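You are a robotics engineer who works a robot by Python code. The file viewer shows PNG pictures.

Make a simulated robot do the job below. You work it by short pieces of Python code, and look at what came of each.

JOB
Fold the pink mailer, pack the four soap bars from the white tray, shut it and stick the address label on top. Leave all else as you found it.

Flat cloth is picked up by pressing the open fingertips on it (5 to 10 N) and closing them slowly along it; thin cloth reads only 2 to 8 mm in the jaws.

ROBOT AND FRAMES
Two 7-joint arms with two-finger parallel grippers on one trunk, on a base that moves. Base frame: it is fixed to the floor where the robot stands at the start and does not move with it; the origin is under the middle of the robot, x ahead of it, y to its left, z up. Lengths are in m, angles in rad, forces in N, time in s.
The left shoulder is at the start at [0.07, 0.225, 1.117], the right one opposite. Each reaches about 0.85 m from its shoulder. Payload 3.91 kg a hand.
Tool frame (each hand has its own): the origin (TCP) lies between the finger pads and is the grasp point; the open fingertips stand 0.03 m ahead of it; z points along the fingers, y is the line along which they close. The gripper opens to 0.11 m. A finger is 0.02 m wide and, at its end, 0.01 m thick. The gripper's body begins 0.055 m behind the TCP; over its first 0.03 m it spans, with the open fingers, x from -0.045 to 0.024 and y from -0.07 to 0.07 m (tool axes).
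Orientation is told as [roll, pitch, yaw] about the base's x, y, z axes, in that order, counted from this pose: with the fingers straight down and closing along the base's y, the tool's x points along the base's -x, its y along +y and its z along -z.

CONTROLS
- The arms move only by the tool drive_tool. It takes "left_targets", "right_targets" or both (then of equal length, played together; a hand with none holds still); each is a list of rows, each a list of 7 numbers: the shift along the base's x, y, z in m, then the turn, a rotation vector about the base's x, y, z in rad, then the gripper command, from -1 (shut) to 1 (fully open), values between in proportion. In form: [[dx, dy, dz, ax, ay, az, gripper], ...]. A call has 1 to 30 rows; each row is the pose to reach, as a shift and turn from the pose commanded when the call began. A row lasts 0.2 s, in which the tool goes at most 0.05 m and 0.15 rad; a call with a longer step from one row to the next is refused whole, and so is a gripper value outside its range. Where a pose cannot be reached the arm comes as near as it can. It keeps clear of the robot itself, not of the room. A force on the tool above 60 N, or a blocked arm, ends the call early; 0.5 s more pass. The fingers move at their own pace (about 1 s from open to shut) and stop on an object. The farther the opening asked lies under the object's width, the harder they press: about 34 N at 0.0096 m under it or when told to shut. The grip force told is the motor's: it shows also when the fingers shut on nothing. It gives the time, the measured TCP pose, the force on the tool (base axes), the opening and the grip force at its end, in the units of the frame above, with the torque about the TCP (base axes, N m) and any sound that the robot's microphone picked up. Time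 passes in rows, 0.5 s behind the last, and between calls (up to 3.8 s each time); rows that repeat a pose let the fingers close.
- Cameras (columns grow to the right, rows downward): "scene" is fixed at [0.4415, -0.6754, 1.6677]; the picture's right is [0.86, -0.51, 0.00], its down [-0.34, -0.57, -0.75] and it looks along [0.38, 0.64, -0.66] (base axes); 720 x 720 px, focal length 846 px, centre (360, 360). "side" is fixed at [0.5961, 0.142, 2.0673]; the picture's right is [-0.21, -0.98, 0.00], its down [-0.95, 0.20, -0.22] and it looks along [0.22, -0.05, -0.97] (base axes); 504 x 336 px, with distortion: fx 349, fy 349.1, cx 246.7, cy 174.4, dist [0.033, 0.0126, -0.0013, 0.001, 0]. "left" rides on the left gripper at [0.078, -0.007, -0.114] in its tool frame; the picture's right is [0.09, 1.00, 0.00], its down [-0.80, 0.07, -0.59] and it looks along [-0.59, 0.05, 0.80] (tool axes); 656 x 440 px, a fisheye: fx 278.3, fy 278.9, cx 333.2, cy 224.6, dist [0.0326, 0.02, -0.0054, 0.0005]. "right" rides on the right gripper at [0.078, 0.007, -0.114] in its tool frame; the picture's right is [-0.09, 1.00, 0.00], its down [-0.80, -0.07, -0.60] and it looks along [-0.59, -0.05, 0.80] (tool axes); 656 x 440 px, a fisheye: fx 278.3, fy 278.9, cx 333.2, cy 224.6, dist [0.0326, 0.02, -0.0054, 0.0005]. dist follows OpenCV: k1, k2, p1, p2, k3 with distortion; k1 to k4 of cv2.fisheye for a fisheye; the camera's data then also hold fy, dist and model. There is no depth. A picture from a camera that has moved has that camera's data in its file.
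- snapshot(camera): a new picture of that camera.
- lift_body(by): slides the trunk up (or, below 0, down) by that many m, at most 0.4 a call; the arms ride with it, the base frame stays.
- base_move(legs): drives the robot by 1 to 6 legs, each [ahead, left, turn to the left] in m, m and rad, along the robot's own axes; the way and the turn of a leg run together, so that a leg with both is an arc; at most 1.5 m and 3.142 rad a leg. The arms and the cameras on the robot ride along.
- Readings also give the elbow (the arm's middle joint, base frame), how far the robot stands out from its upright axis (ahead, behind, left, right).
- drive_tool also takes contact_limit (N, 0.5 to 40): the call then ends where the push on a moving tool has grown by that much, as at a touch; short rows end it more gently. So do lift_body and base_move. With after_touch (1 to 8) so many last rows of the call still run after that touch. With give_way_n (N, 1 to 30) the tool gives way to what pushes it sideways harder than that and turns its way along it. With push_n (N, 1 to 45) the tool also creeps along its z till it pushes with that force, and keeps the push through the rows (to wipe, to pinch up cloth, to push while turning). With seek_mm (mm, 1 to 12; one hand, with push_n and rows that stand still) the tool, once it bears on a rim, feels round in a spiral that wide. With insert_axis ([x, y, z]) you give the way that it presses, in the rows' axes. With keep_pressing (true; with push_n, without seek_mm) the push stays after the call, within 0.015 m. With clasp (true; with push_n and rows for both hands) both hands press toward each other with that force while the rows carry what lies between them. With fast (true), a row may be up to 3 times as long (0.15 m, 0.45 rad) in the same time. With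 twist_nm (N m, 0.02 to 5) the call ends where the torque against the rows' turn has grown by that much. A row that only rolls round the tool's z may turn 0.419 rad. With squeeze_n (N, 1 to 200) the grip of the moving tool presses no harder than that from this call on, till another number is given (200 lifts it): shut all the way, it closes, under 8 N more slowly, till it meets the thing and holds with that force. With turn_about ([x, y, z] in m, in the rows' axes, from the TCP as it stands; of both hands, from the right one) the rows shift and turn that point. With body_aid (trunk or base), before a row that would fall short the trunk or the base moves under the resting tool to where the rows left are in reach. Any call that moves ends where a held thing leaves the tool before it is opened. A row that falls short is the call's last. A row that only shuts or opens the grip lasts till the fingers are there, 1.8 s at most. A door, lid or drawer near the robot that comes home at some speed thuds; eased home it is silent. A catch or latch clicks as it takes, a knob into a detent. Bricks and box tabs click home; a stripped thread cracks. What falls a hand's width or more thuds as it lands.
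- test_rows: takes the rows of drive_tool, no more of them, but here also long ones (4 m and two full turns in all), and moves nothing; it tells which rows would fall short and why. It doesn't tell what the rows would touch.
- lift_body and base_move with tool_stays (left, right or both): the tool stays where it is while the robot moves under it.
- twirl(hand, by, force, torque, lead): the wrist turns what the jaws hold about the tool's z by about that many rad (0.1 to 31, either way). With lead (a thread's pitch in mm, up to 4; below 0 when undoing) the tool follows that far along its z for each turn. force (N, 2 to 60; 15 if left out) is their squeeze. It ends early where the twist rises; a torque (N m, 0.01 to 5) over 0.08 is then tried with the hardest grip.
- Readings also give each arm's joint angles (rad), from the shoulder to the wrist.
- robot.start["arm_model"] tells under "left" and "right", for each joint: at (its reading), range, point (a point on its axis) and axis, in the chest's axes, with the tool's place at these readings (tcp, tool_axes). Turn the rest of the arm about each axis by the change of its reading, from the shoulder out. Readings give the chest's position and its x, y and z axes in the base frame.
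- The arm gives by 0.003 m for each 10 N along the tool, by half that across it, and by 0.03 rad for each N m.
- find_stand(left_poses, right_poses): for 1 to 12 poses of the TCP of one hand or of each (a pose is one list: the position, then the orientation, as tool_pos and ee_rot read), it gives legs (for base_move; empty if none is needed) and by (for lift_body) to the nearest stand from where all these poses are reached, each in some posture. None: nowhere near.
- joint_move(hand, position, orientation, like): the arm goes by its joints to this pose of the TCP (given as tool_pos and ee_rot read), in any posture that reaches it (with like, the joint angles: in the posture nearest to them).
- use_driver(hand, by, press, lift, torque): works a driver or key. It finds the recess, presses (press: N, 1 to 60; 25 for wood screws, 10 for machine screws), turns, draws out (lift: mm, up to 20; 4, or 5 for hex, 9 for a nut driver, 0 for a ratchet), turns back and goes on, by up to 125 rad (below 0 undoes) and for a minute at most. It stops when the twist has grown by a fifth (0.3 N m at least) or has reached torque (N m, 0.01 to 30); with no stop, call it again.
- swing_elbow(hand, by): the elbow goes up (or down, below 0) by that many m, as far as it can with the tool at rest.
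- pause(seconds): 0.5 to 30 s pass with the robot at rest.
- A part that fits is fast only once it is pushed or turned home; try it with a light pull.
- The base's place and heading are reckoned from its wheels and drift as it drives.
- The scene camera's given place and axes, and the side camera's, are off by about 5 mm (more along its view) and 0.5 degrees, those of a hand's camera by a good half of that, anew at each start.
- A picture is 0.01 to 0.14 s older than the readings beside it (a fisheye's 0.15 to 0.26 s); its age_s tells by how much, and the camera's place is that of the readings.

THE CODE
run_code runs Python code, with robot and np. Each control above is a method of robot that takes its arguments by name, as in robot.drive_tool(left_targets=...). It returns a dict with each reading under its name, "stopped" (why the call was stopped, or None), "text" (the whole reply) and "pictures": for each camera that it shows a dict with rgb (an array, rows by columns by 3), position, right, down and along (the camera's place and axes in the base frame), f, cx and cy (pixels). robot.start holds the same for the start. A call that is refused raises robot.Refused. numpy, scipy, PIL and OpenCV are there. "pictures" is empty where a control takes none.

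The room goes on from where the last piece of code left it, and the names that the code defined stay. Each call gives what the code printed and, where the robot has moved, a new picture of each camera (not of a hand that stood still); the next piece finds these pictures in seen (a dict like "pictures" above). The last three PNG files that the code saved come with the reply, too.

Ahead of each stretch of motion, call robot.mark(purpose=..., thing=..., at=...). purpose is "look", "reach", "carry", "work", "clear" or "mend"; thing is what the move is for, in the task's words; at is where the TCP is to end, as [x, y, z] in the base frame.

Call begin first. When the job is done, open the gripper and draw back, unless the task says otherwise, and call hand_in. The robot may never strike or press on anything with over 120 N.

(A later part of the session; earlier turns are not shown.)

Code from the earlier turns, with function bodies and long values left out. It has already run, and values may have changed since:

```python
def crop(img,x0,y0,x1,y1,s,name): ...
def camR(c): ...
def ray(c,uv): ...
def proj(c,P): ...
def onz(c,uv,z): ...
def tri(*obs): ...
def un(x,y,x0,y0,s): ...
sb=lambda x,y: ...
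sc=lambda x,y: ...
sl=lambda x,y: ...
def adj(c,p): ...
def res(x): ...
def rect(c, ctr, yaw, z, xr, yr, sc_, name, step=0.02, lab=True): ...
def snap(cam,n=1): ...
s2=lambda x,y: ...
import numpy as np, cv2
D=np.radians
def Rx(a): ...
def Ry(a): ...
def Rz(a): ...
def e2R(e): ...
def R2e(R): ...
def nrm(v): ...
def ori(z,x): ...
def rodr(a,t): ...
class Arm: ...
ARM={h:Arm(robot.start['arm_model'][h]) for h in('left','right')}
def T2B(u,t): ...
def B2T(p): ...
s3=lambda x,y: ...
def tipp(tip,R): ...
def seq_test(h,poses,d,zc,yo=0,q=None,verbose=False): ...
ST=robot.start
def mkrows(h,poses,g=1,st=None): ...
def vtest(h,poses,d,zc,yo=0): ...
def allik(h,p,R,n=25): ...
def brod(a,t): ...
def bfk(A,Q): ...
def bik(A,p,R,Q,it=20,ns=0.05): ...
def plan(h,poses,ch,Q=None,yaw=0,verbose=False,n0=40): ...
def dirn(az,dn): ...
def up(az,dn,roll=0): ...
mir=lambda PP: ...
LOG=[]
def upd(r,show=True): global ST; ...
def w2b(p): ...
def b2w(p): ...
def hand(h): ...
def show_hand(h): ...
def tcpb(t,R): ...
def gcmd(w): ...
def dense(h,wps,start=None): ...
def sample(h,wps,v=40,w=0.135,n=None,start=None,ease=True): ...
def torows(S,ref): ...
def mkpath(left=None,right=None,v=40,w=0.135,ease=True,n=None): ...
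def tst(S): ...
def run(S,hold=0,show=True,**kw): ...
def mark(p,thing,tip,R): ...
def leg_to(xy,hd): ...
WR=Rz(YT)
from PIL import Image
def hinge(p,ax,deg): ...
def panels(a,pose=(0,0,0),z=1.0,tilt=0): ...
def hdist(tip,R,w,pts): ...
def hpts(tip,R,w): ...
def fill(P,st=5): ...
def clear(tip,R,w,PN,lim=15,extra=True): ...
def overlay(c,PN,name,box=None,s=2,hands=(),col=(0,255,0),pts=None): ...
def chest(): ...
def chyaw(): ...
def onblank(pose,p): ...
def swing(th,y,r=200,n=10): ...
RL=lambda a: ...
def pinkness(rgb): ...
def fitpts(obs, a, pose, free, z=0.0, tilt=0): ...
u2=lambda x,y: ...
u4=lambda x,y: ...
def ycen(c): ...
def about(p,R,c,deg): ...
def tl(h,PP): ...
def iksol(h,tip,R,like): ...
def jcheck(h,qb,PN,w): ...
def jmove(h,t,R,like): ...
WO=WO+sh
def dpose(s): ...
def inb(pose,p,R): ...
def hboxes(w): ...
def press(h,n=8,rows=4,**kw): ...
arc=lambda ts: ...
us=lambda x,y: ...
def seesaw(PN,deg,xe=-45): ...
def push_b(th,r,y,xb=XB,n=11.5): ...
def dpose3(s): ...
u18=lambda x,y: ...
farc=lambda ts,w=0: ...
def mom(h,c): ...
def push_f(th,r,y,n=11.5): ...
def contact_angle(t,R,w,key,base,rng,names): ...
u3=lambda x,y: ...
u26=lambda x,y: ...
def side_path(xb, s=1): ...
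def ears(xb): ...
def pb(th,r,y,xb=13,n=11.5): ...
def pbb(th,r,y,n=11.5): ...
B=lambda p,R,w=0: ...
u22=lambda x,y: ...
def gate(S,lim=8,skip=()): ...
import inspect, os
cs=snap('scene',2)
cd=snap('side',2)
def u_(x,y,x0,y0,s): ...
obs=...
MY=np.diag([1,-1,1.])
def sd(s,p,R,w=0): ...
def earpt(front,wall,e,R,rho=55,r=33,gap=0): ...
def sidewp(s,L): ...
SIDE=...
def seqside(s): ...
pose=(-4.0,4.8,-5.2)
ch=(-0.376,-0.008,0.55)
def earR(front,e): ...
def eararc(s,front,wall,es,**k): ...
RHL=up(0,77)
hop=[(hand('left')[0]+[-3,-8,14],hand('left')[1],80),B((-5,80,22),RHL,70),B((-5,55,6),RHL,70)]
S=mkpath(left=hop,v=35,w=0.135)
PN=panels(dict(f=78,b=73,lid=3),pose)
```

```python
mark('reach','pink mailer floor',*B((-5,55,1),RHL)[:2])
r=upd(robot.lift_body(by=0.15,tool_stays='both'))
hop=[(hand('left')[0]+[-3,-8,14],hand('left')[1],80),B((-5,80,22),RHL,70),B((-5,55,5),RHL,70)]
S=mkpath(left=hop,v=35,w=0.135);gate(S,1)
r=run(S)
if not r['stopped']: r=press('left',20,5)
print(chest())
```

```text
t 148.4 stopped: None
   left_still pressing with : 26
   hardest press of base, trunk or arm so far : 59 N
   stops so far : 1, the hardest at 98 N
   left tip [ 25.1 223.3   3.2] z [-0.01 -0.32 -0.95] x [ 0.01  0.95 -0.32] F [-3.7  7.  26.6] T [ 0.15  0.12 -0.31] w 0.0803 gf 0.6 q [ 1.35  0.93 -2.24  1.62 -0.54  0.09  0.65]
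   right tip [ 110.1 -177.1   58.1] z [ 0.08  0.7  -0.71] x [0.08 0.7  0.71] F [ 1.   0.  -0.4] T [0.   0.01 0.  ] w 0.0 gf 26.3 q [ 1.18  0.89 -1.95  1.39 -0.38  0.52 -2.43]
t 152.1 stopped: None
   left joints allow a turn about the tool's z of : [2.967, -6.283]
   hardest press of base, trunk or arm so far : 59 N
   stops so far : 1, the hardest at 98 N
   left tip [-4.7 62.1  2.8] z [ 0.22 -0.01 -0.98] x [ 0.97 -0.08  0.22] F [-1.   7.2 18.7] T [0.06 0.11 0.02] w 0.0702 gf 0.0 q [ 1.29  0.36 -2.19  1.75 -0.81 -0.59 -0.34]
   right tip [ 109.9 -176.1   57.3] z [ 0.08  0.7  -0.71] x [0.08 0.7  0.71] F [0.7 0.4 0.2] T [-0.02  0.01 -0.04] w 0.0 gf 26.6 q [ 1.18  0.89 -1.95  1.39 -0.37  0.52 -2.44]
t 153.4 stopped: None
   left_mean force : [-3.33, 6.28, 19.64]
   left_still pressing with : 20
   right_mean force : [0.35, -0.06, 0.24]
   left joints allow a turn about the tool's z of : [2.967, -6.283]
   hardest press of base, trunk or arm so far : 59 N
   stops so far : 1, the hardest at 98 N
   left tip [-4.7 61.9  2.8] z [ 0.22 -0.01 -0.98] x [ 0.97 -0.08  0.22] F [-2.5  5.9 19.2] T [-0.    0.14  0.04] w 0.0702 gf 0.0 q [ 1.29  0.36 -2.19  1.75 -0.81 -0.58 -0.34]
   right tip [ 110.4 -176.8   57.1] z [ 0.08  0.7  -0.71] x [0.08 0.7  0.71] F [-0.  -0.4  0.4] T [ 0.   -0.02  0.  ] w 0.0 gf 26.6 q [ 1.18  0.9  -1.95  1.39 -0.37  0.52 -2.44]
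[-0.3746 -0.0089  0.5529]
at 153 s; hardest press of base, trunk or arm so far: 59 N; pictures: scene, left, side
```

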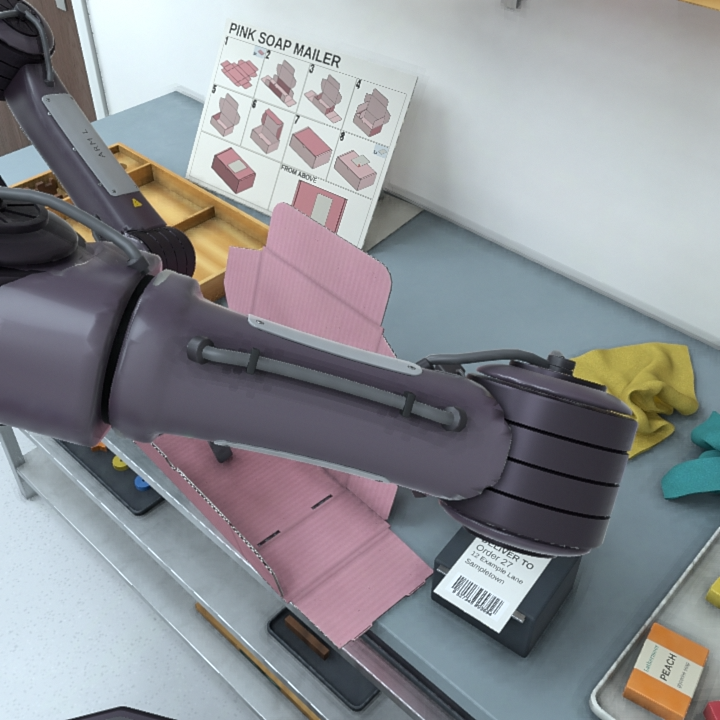

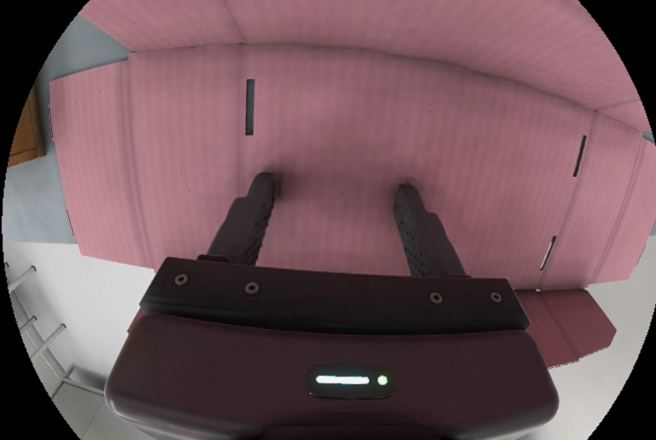

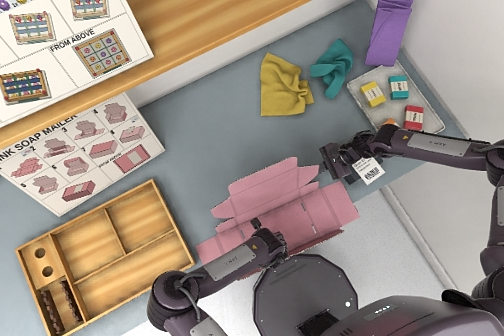

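```python
cl=snap('left',3);cs=snap('scene',2)
def rectB(c,z,xr,yr,sc,name,grid=10):
    xs=np.arange(xr[1],xr[0],-1/sc);ys=np.arange(yr[1],yr[0],-1/sc);YY,XX=np.meshgrid(ys,xs)
    P=np.c_[XX.ravel(),YY.ravel(),np.full(XX.size,z)];P[:,:2]=P[:,:2]@Rz(D(pose[2]))[:2,:2].T+pose[:2]
    uv=proj(c,WO+(P/1000)@WR.T).astype(np.float32).reshape(*XX.shape,2)
    im=cv2.remap(c['rgb'],uv[...,0],uv[...,1],cv2.INTER_CUBIC)
    if grid:
        for y in range(int(np.ceil(yr[0]/grid))*grid,yr[1],grid):
            u=int((yr[1]-y)*sc);cv2.line(im,(u,0),(u,12),(0,0,0),1)
            if y%(grid*2)==0: cv2.putText(im,str(y),(u-12,26),0,.4,(0,0,0),1)
        for x in range(int(np.ceil(xr[0]/grid))*grid,xr[1],grid):
            v=int((xr[1]-x)*sc);cv2.line(im,(0,v),(12,v),(0,0,0),1)
            if x%(grid*2)==0: cv2.putText(im,str(x),(14,v+4),0,.4,(0,0,0),1)
    if name: Image.fromarray(im).save(name)
    return im
im=rectB(cl,1.0,(-85,85),(90,290),6,None)
g_=im.astype(float);g_=np.clip((g_-g_.mean((0,1)))*3+140,0,255).astype(np.uint8);Image.fromarray(g_).save('a.png')
PN=panels(dict(f=78,b=73,lid=3),pose)
overlay(cl,PN,'b.png',None,2,hands=['left']);overlay(cs,PN,'c.png',(120,180,480,660),2.5)
```

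```text
at 153 s; hardest press of base, trunk or arm so far: 59 N; pictures: a.png, b.png, c.png
```

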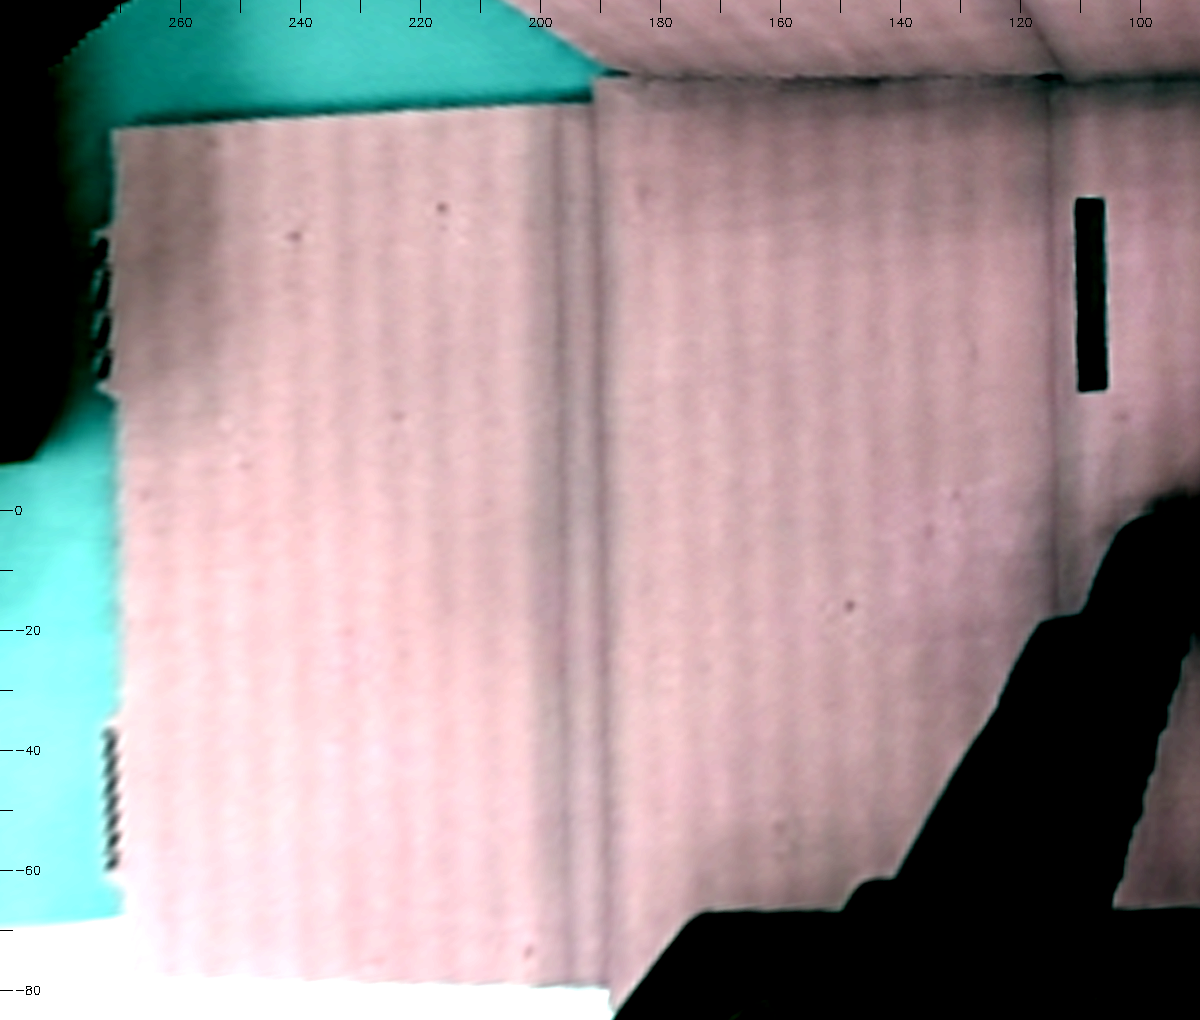

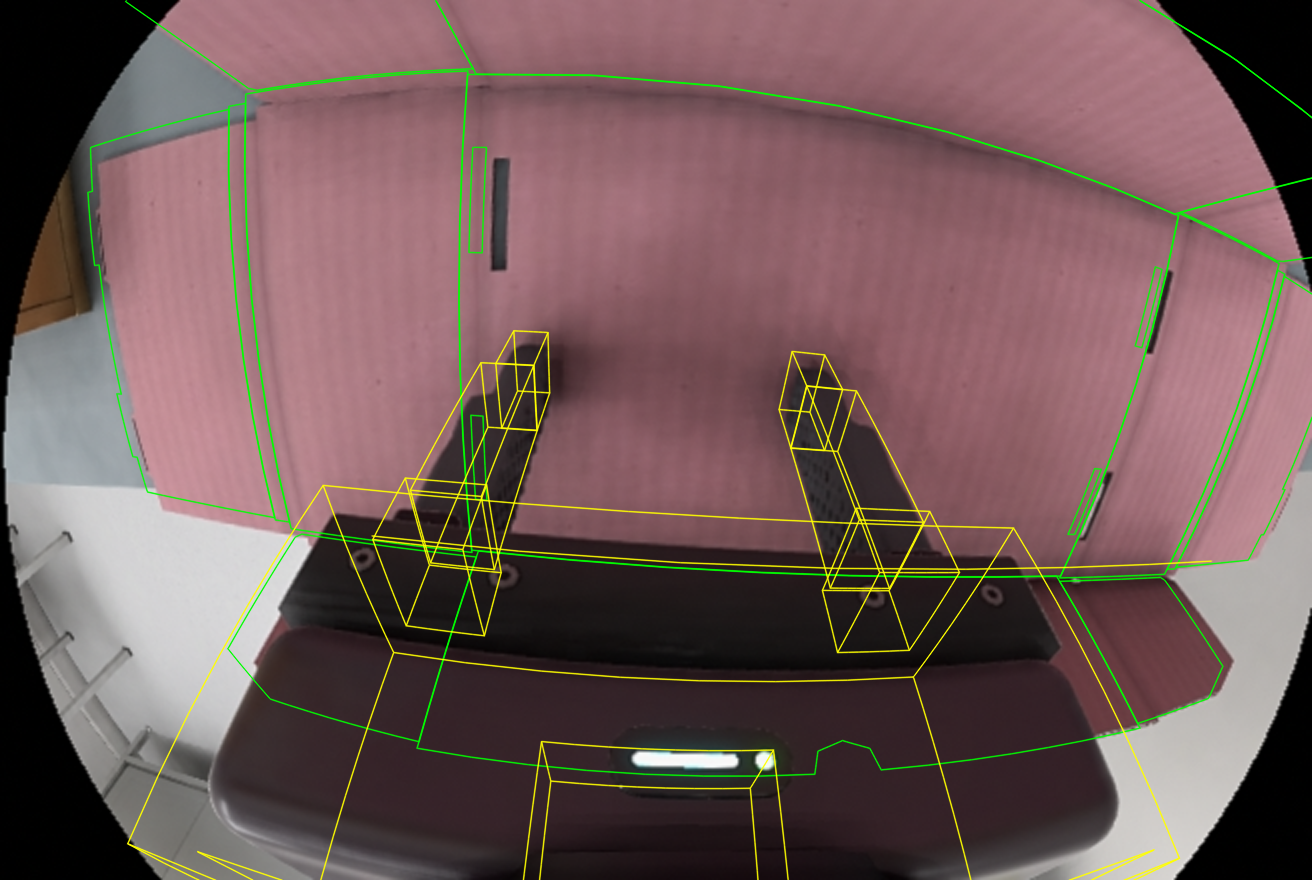

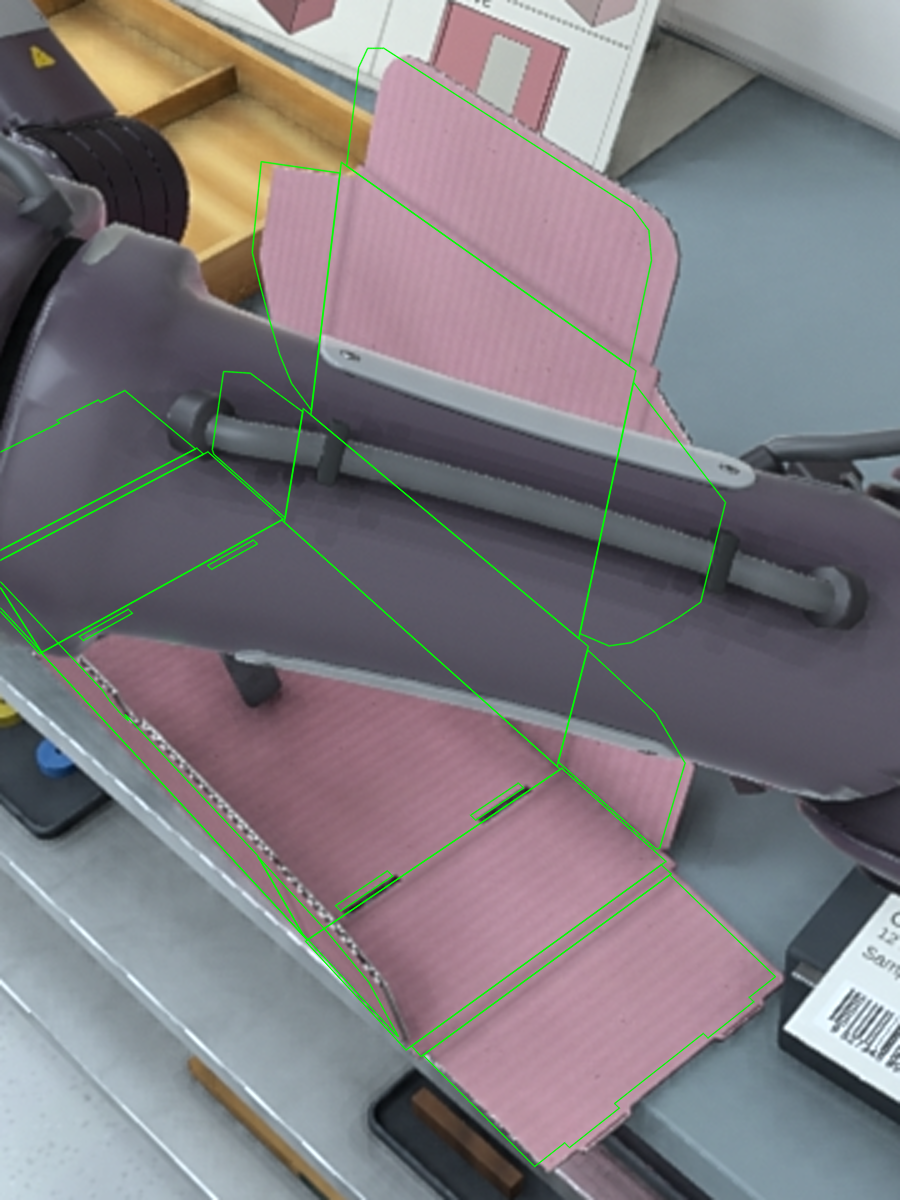

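```python
cd=snap('side',2)
o=lambda x,y:u_(x,y,120,180,2.5)
obs=[(cs,'slotR0','c',o(505,805)),(cs,'slotR1','c',o(370,894)),(cs,'iR',1,o(546,1170)),(cs,'iR',10,o(786,977)),(cs,'wL',6,o(273,167)),(cs,'ebR',3,o(694,765))]
A,pose_,_,_=fitpts(obs,dict(f=78,b=73,lid=3),pose,['b','X','Y','yaw'],z=0.5)
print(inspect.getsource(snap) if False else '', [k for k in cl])
PN=panels(A,pose_,0.5)
overlay(cd,PN,'a.png',(180,130,380,310),6)
crop(cl['rgb'],0,40,330,280,4,'b.png');crop(cl['rgb'],330,90,656,380,4,'c.png')
```

```text
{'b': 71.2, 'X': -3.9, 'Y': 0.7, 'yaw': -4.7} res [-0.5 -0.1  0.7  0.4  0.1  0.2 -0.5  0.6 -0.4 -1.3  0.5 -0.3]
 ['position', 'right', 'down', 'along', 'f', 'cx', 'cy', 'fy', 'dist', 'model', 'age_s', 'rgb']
at 153 s; hardest press of base, trunk or arm so far: 59 N; pictures: a.png, b.png, c.png
```

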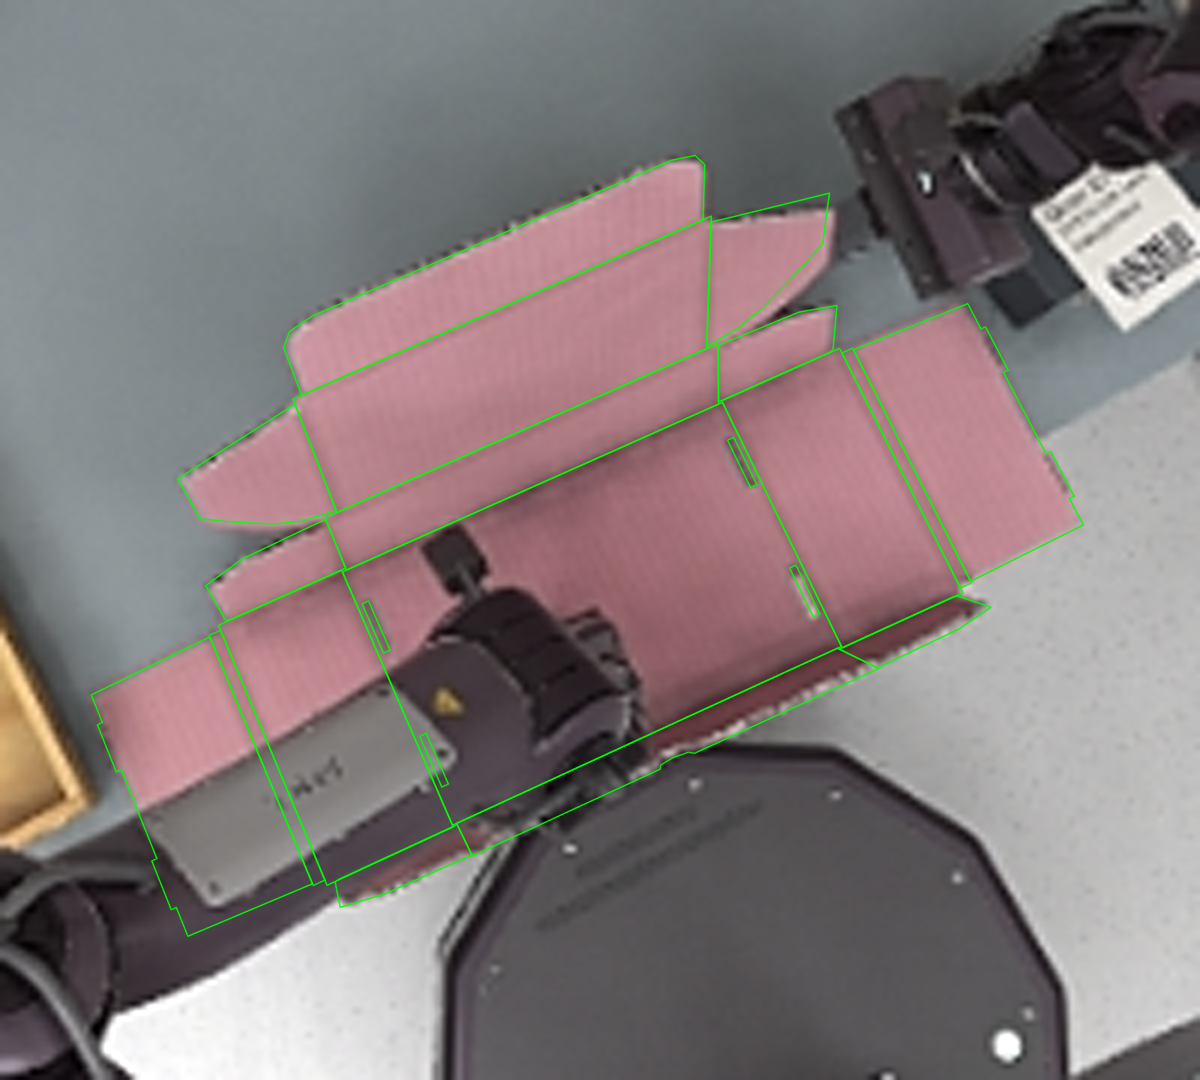

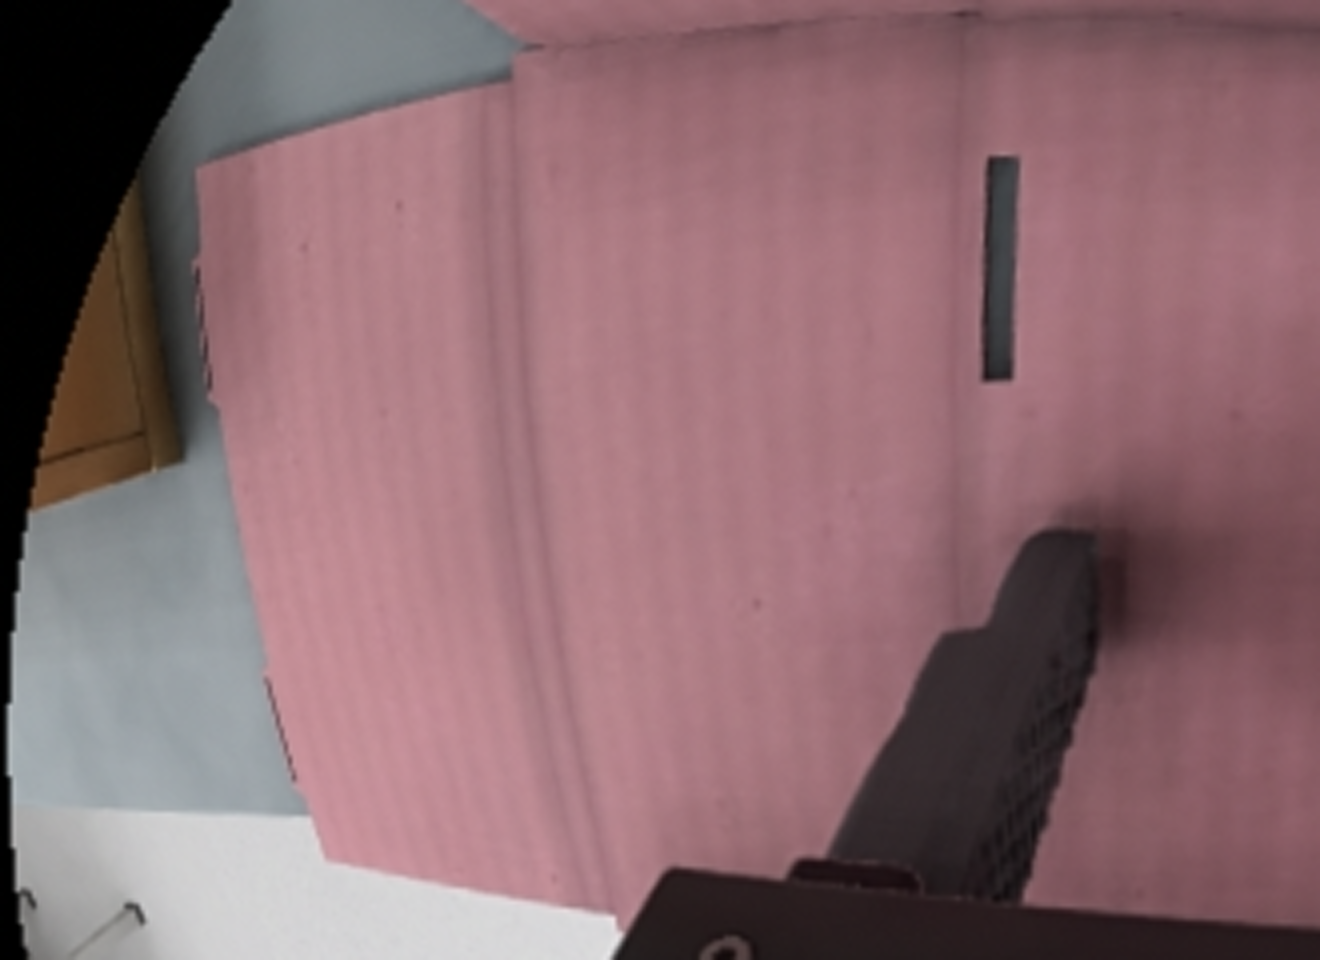

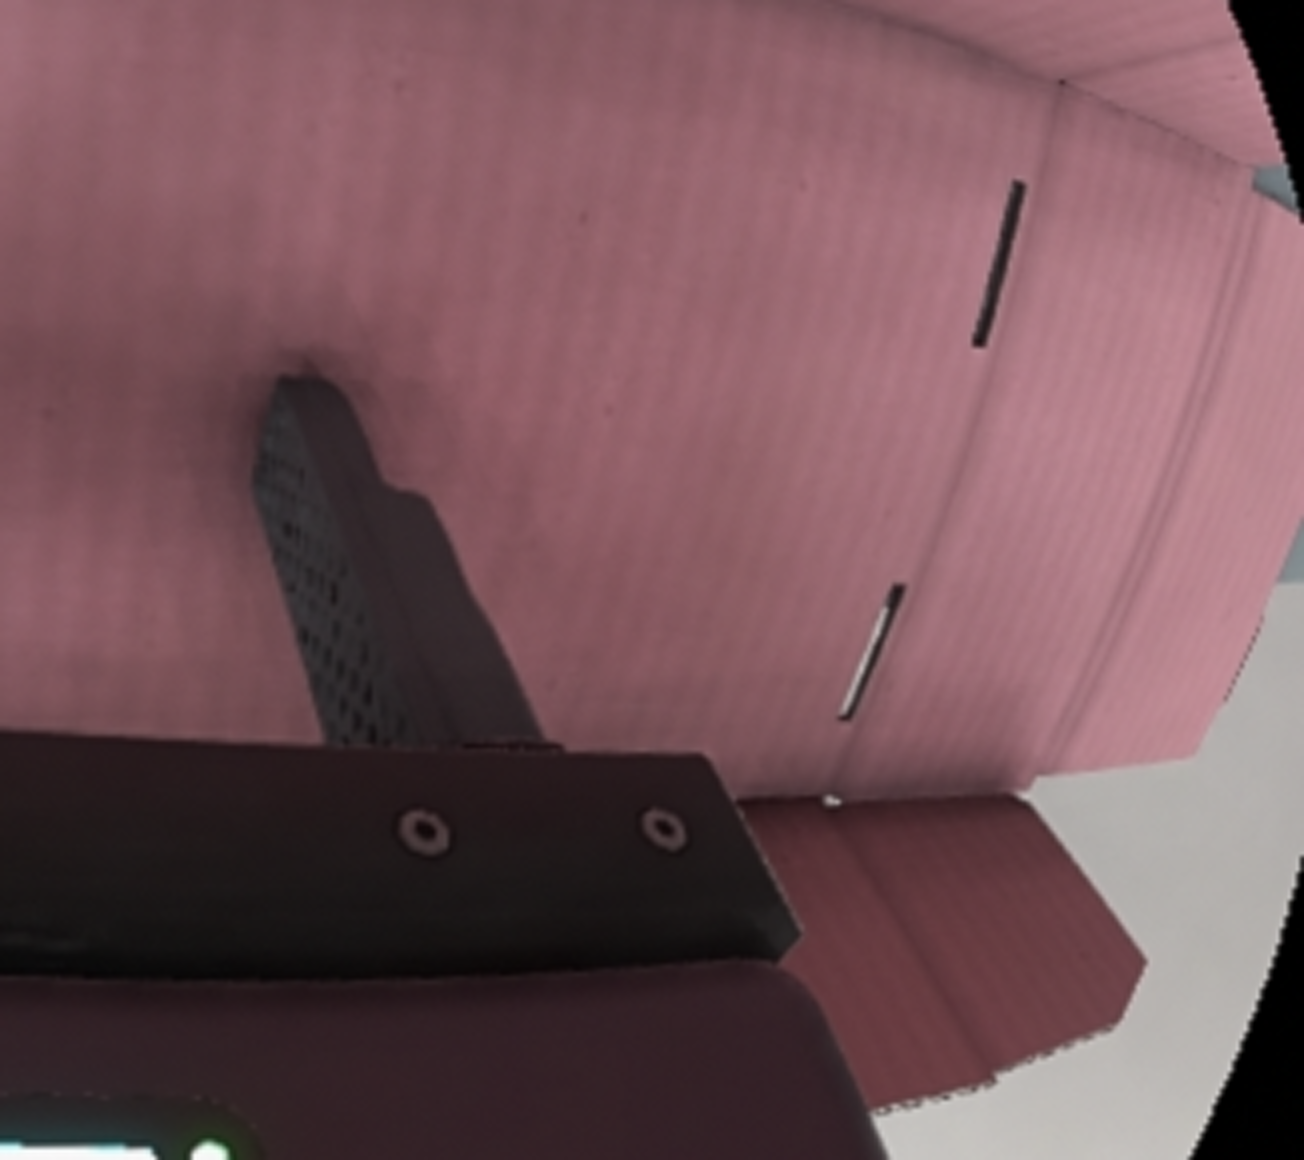

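```python
for i,L in enumerate(LOG):
    if 'right_tool_pos' not in L: continue
    out=[]
    for h in('left','right'):
        R=e2R(L[h+'_ee_rot']);t=b2w(np.array(L[h+'_tool_pos'])+0.03*R[:,2]);F=WR.T@np.array(L.get(h+'_mean force',L[h+'_ft_force']))
        out.append('%s %s F%s%s'%(h[0],t.round().astype(int),F.round(1),'m' if h+'_mean force' in L else ''))
    print(i,L['clock'],*out,(L.get('stopped') or '')[:20])
print(sorted(os.listdir('pics'))[-8:],len(os.listdir('pics')))
```

```text
0 2.3 l [-140   40  392] F[-0.5  0.4 -0.3] r [-378 -275  387] F[ 0.5  0.2 -0.4] 
1 4.7 l [ 17  14 391] F[ 0.1 -0.7  0.4] r [-127 -357  388] F[ 0.3  0.3 -1.2] 
2 8.1 l [179  80  20] F[-0.7  0.8 -0.3] r [-129 -355  388] F[-0.6  0.4  0.3] 
3 10.1 l [179  77   2] F[-0.7  0.   0.8] r [-129 -355  388] F[-0.1  0.7  0.8] stopped in row 7 (le
4 12.7 l [103  80   3] F[ 4.9 -0.7 11. ] r [-130 -356  389] F[0.9 0.1 0.7] 
5 18.1 l [103  81   4] F[ 2.9 -0.4 12.1] r [-175  -88   85] F[-0.6 -0.   0. ] 
6 19.6 l [103  81   4] F[ 4.  -0.6 11.4] r [-116  -62    1] F[-0.   0.6  0.7] 
7 21.2 l [103  81   4] F[ 4.2 -0.7 11.2] r [-59 -42  -1] F[ 0.1  0.3 -0.1] 
8 22.0 l [103  81   4] F[ 3.8 -0.1 11.6] r [-57 -41   1] F[ 0.3 -0.2  0.5] 
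9 24.8 l [109  76  23] F[ 0.5  0.7 -0.2] r [-105  -61   -1] F[ 1.2 -0.   0. ] 
10 27.5 l [161  43   7] F[-0.3 -0.5  0.2] r [-105  -61   -1] F[-0.3 -0.9  0.4] 
11 28.6 l [162  43   1] F[-0.9 -0.2  3.9]m r [-105  -61   -1] F[ 1.1  0.  -0.1]m 
12 30.7 l [165  43   1] F[0.7 0.2 7.5] r [-69 -68 112] F[-2.3 -1.2 -1.1] 
13 32.8 l [165  44   1] F[1.7 2.1 7.1]m r [ 23 -86 184] F[-2.8 -2.5  2.3]m 
14 35.3 l [58 67 81] F[-0.7 -0.4 -1.2] r [-87 -63  73] F[-0.8  0.6  0.5] 
15 37.9 l [14 64 49] F[ 0.2  0.6 -0.2] r [-101  -58    1] F[-0.4  0.2  0.5] 
16 40.8 l [150 190  71] F[-0.9  0.3  0. ] r [-153  -86    0] F[0.9 0.  0.1] 
17 43.4 l [13 81  9] F[-0.1 -0.5 -0.2] r [-119  -85    1] F[-0.1  0.2  1. ] 
18 44.6 l [14 82  2] F[-2.4  1.   6.2]m r [-119  -86   -1] F[ 1.3  0.2 -1.5]m 
19 47.6 l [16 81  2] F[-1.2  0.   9.4] r [-77 -86  44] F[ 1.8  0.6 -0.3] 
20 49.7 l [18 80  3] F[-2.4  0.9 10.9] r [-40 -87  32] F[-1.7 -0.9 -2.4] 
21 51.4 l [16 81  2] F[-4.7  1.9 14.2] r [-73 -84  45] F[ 5.3 -0.9  1.2] 
22 53.8 l [16 79  2] F[-3.2  1.4 12.8] r [ -70 -119   85] F[ 0.1 -0.1  0.2] 
23 57.1 l [18 79  3] F[-0.3  0.2 13.6] r [-40 -14  40] F[-6.8 -1.6  2.8] 
24 60.8 l [ 21 227   6] F[0.3 0.6 0.3] r [-36 -14  41] F[-0.8 -0.7  4.4] 
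25 62.1 l [ 21 225   3] F[-2.   4.7 14. ]m r [-38 -13  40] F[-0.5 -1.7  4.8]m 
26 63.4 l [ 21 225   3] F[-4.2  5.9 17. ] r [-34 -13  38] F[-4.5 -2.1  5.3] stopped in row 4 (ri
27 64.5 l [ 21 225   3] F[-3.7  6.3 17.6]m r [-33 -13  38] F[-3.7 -1.6  4.7]m 
28 65.5 l [ 21 225   3] F[-3.5  5.9 17.5]m r [-33 -13  38] F[-3.5 -1.8  4.7]m 
29 68.0 l [ 21 225   5] F[-4.3  5.  17.2] r [-95 -76 117] F[-0.  -0.1  1.6] 
30 71.0 l [ 23 223   3] F[-7.5  4.5 21.1] r [ 25 -86 118] F[0.1 0.4 0.2] 
31 75.9 l [ 23 223   3] F[-5.2  2.1 17.9] r [ 399 -226   29] F[ 0.  -0.2  0.5] 
32 77.6 l [ 23 223   3] F[-5.1  2.5 17.1] r [ 410 -227   14] F[ 0.2 -0.1  2.5] stopped in row 5 (ri
33 84.5 l [ 23 223   4] F[-4.6  2.3 17.3]m r [ 410 -226   15] F[-0.   0.5  3. ]m 
34 87.5 l [ 23 223   4] F[-4.   2.1 18. ] r [ 439 -285   26] F[-0.5  1.8 -0.2] 
35 90.7 l [ 27 221   3] F[ 1.1 -0.6 19.6] r [ 450 -316   69] F[-2.1  5.5 -0.9] stopped in row 7 (ri
36 93.5 l [ 27 220   4] F[ 2.2 -3.4 18.5] r [ 488 -295   71] F[-5.7  5.4 -0.7] stopped in row 6 (ri
37 95.5 l [ 27 220   4] F[ 3.  -2.6 18.5]m r [ 488 -295   71] F[-5.2  5.7 -0.8]m 
38 97.3 l [ 28 219   4] F[ 1.4 -2.2 21.4] r [ 498 -303   71] F[-0.3 -0.1 -0.7] stopped in row 6 (ri
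39 99.9 l [ 28 219   4] F[ 3.9 -1.6 20.7] r [ 429 -302   25] F[1.1 0.2 1.6] 
40 103.4 l [ 28 219   4] F[ 2.7 -2.  20.6] r [ 343 -301  102] F[-0.4  0.2 -0.3] 
41 106.0 l [ 28 219   4] F[ 2.6  0.1 19.3] r [ 257 -182   11] F[ 1.8 -3.2 -0.2] 
42 107.5 l [ 25 226   4] F[-1.9  0.2  3.8] r [ 233 -161   66] F[ 0.2 -0.4  0.4] stopped in row 6 (le
43 108.7 l [ 25 226   2] F[-0.5  3.9 10.8]m r [ 231 -162   66] F[ 0.5 -0.3 -0.4]m 
44 112.2 l [ 25 225   2] F[-0.9  3.8 13.8] r [ 195 -155  119] F[ 1.1  1.  -0.3] 
45 117.3 l [ 25 224   3] F[-1.2  3.1 14.1] r [ 101 -115  115] F[ 2.8 -0.5 -0.7] stopped in row 10 (r
46 118.3 l [ 25 224   3] F[-2.2  6.1 23. ]m r [ 101 -115  114] F[ 1.4 -1.4  0.6]m 
47 123.5 l [ 25 224   3] F[-0.9  5.9 25.7] r [   5 -105   92] F[-0.2 -3.   1.3] 
48 124.7 l [ 25 223   3] F[-3.7  6.2 24.3] r [  -6 -105   84] F[0.9 1.1 0.2] 
49 136.7 l [ 25 223   3] F[-3.2  5.9 25.3]m r [  -6 -105   84] F[0.6 1.3 1.6]m 
50 145.4 l [ 25 223   3] F[-2.7  6.3 25.4] r [ 110 -177   58] F[0.4 0.7 0.1] 
51 148.4 l [ 25 223   3] F[-3.7  7.  26.6] r [ 110 -177   58] F[ 1.   0.  -0.4] 
52 152.1 l [-5 62  3] F[-1.   7.2 18.7] r [ 110 -176   57] F[0.7 0.4 0.2] 
53 153.4 l [-5 62  3] F[-1.4  7.  19.6]m r [ 110 -177   57] F[ 0.3 -0.2  0.2]m 
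['316_scene.json', '316_scene.png', '317_scene.json', '317_scene.png', '318_side.json', '318_side.png', '319_side.json', '319_side.png'] 722
at 153 s; hardest press of base, trunk or arm so far: 59 N; pictures: none, as the robot has not moved
```

```python
pose=(-3.9,0.7,-4.7)
def eararc(s,front,wall,es,gap=0):
    out=[]
    for e in es:
        wl=np.interp(e,[0,30,80,135],[wall,wall+5,wall+8,wall+5]);R=earR(front,e)
        out.append(sd(s,earpt(front,wl,e,R,r=np.interp(e,[10,110],[34 if front else 45,28]),gap=gap),R,0))
    return out
wp=eararc(-1,False,72,[-8,12,32,52,72,92,112,133])
S=mkpath(right=wp,v=16,w=0.1);gate(S,9);tst(S)
for t,R,w in S['right'][::2]: print(t.round(),clear(t,R,w,{k:v for k,v in panels(dict(f=78,b=80,lid=3),pose).items() if k!='ebR'},15))
mark('work','pink mailer back right ear',*wp[-1][:2])
r=run(S,hold=14)
```

```text
right 14 rows / 1 : every row is in reach
[ 110. -177.   50.] {'disp': 14}
[  91. -178.   37.] {'wR:BODY': 11, 'disp': 10}
[  64. -180.   44.] {}
[  39. -170.   45.] {}
[  20. -150.   44.] {}
[  13. -123.   41.] {}
[ 21. -95.  39.] {}
t 159.1 stopped: None
   left_mean force : [-3.12, 4.91, 18.84]
   left_still pressing with : 20
   right_mean force : [0.06, -0.51, 0.25]
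   right joints allow a turn about the tool's z of : [6.283, -1.222]
   hardest press of base, trunk or arm so far : 59 N
   stops so far : 1, the hardest at 98 N
   left tip [-4.7 61.5  2.8] z [ 0.22 -0.02 -0.98] x [ 0.97 -0.08  0.22] F [-2.1  5.5 19.3] T [ 0.07  0.12 -0.01] w 0.0702 gf 0.1 q [ 1.29  0.36 -2.19  1.75 -0.81 -0.58 -0.34]
   right tip [ 23.4 -90.7  40.8] z [ 0.36  0.49 -0.79] x [0.47 0.64 0.61] F [ 0.3 -0.3  0.3] T [-0.05  0.02  0.02] w 0.0 gf 26.9 q [ 0.96  0.94 -1.92  1.89 -0.12 -0.36 -2.06]
at 159 s; hardest press of base, trunk or arm so far: 59 N; pictures: scene, right, side
```

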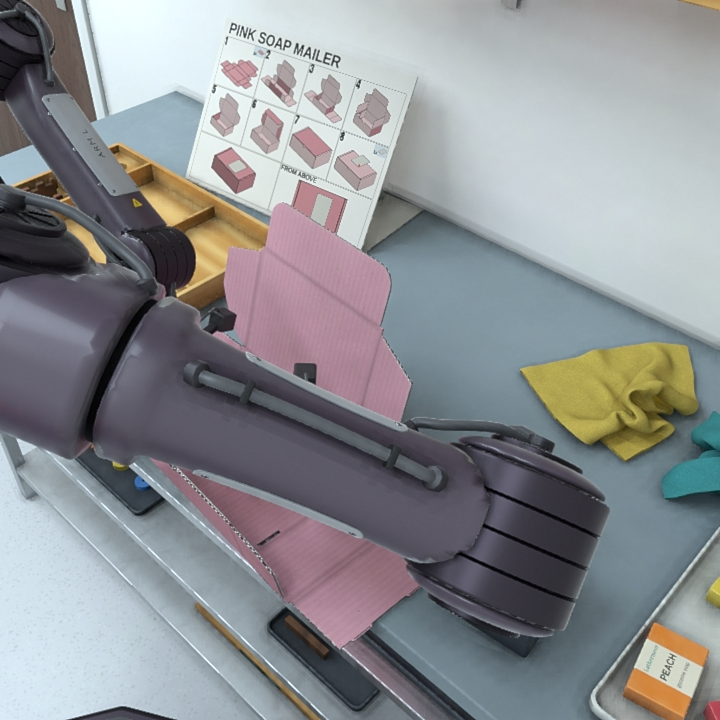

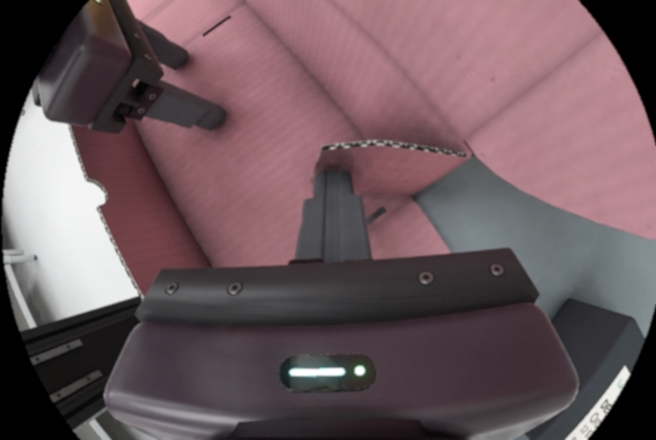

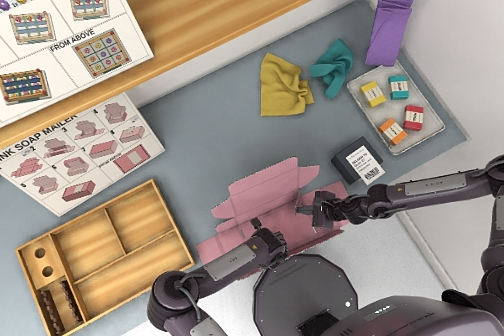

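```python
cl=snap('left',2);cr=snap('right',2)
PN=panels(dict(f=78,b=71.5,lid=3,ebR=125),pose,0.5)
overlay(cr,PN,'a.png',(130,0,656,330),2.5);overlay(cl,PN,'b.png',(330,0,656,380),3)
```

```text
at 159 s; hardest press of base, trunk or arm so far: 59 N; pictures: a.png, b.png
```

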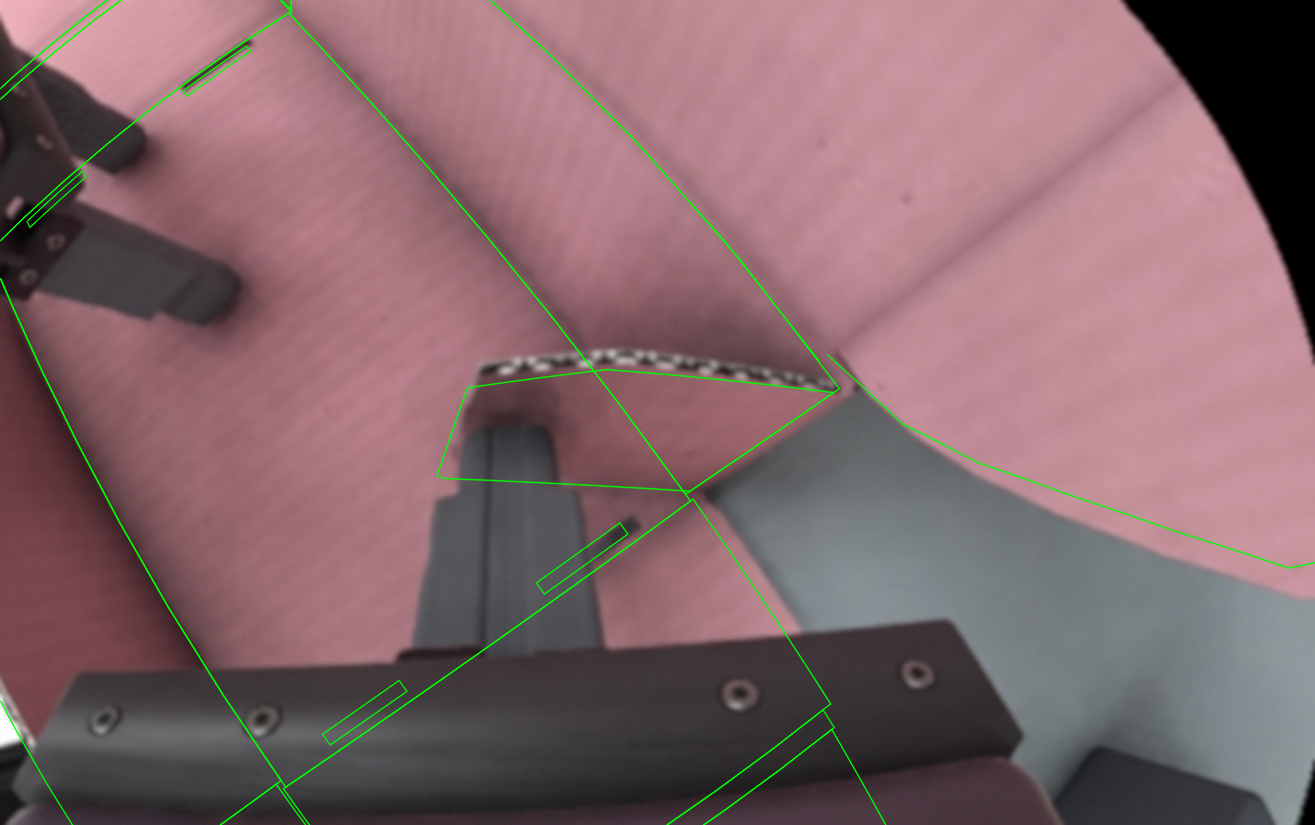

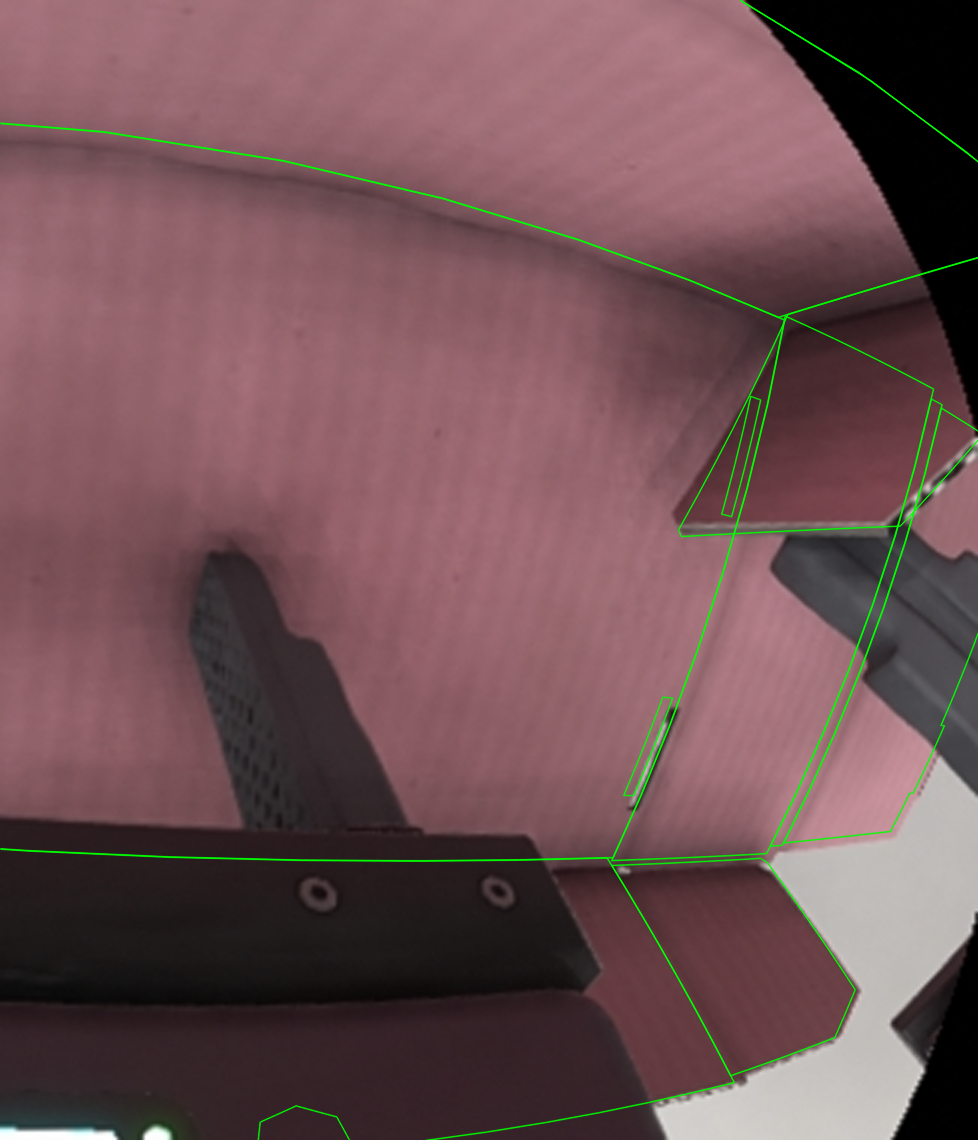

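```python
back=eararc(-1,False,72,[112,90,68],gap=3)
via=[sd(-1,(-5,178,50),up(-68,51)),sd(-1,(-50,203,52),up(-58,50)),sd(-1,(-92,210,50),up(-52,49)),sd(-1,(-118,188,36),up(-52,48))]
fa=eararc(-1,True,78,[-6,14,34,54,74,94,114,135])
S=mkpath(right=back+via+fa,v=22,w=0.11);gate(S,9);tst(S)
PN=panels(dict(f=78,b=71,lid=3,ebR=72),pose)
for t,R,w in S['right']: print(t.round(),clear(t,R,w,PN,12))
```

```text
right 22 rows / 1 : every row is in reach
[ 18. -98.  40.] {'ebR:fing': 4}
[  14. -117.   40.] {'ebR:fing': -7}
[  13. -137.   42.] {'ebR:fing': -4}
[  22. -154.   44.] {'ebR:fing': 6}
[  10. -165.   46.] {}
[  -9. -171.   49.] {}
[ -28. -179.   50.] {}
[ -46. -188.   51.] {}
[ -64. -196.   52.] {}
[ -84. -199.   52.] {}
[-105. -201.   51.] {'efR:fing': 6}
[-124. -197.   47.] {}
[-136. -182.   38.] {}
[-129. -165.   31.] {}
[-110. -164.   32.] {'efR:fing': -2}
[ -91. -166.   35.] {'efR:fing': -6}
[ -71. -162.   36.] {'efR:fing': 6}
[ -54. -151.   36.] {}
[ -42. -135.   35.] {}
[ -36. -115.   35.] {}
[-38. -94.  35.] {}
[-42. -85.  35.] {}
at 159 s; hardest press of base, trunk or arm so far: 59 N; pictures: scene, side
```

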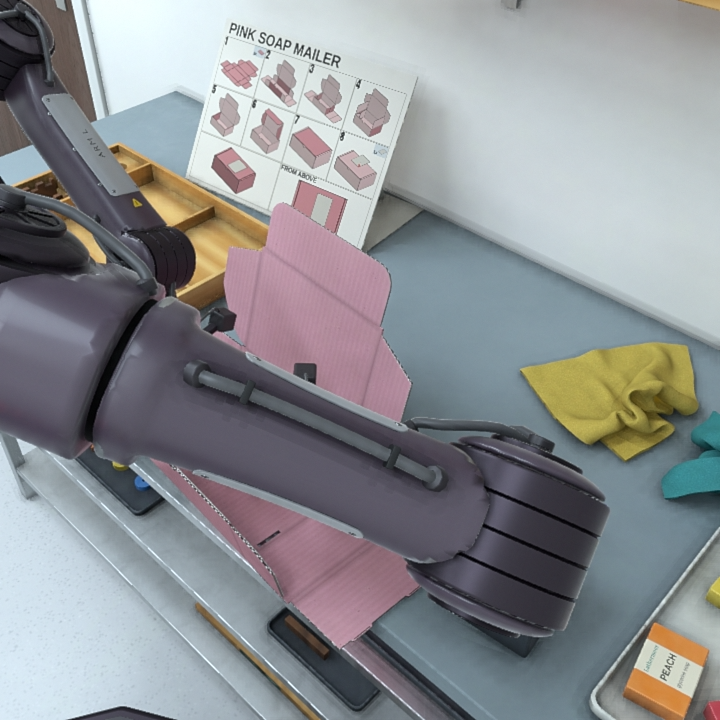

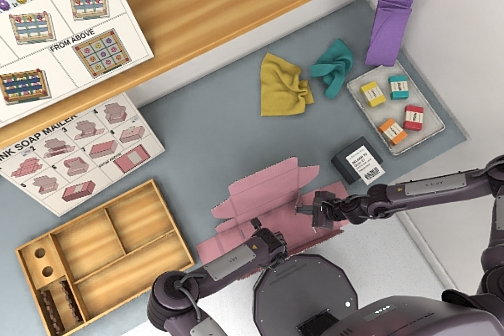

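```python
via=[sd(-1,(-5,178,50),up(-68,51)),sd(-1,(-50,206,52),up(-58,50)),sd(-1,(-92,215,50),up(-52,49)),sd(-1,(-119,190,36),up(-52,48))]
S=mkpath(right=back+via+fa,v=20,w=0.11);gate(S,9)
mark('work','pink mailer front right ear',*fa[-1][:2])
r=run(S,hold=16)
cl=snap('left',2);cr=snap('right',2)
PN=panels(dict(f=78,b=71,lid=3,ebR=72,efR=130),pose,0.5)
overlay(cr,PN,'a.png',(60,0,656,330),2.2);overlay(cl,PN,'b.png',(330,0,656,380),3)
```

```text
t 163.7 stopped: None
   left_still pressing with : 20
   right joints allow a turn about the tool's z of : [5.411, -0.698]
   hardest press of base, trunk or arm so far : 59 N
   stops so far : 1, the hardest at 98 N
   left tip [-4.1 61.1  1.6] z [ 0.22 -0.02 -0.98] x [ 0.97 -0.08  0.22] F [ 1.   5.8 18.2] T [0.06 0.1  0.04] w 0.0702 gf 0.0 q [ 1.3   0.36 -2.19  1.75 -0.82 -0.58 -0.34]
   right tip [ -48.7 -146.2   33.5] z [ 0.31  0.56 -0.77] x [0.37 0.67 0.64] F [-0.5 -1.5 -0.8] T [-0.02  0.03 -0.02] w 0.0 gf 26.5 q [ 0.91  1.17 -2.02  1.99  0.01 -0.17 -2.32]
t 167.9 stopped: None
   left_mean force : [-2.28, 4.96, 20.71]
   left_still pressing with : 20
   right_mean force : [0.29, -0.4, 0.48]
   right joints allow a turn about the tool's z of : [6.283, -0.873]
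   hardest press of base, trunk or arm so far : 59 N
   stops so far : 1, the hardest at 98 N
   left tip [-4.  61.1  1.6] z [ 0.22 -0.02 -0.98] x [ 0.97 -0.08  0.22] F [-0.2  4.9 20.2] T [0.08 0.08 0.02] w 0.0702 gf 0.1 q [ 1.3   0.36 -2.19  1.75 -0.82 -0.58 -0.34]
   right tip [-39.7 -82.7  33.4] z [ 0.16  0.6  -0.79] x [0.2  0.76 0.62] F [ 0.7 -1.2  0.4] T [ 0.02 -0.01  0.01] w 0.0 gf 26.5 q [ 0.99  0.97 -1.98  1.92 -0.21 -0.16 -2.33]
at 168 s; hardest press of base, trunk or arm so far: 59 N; pictures: scene, right, side, a.png, b.png
```

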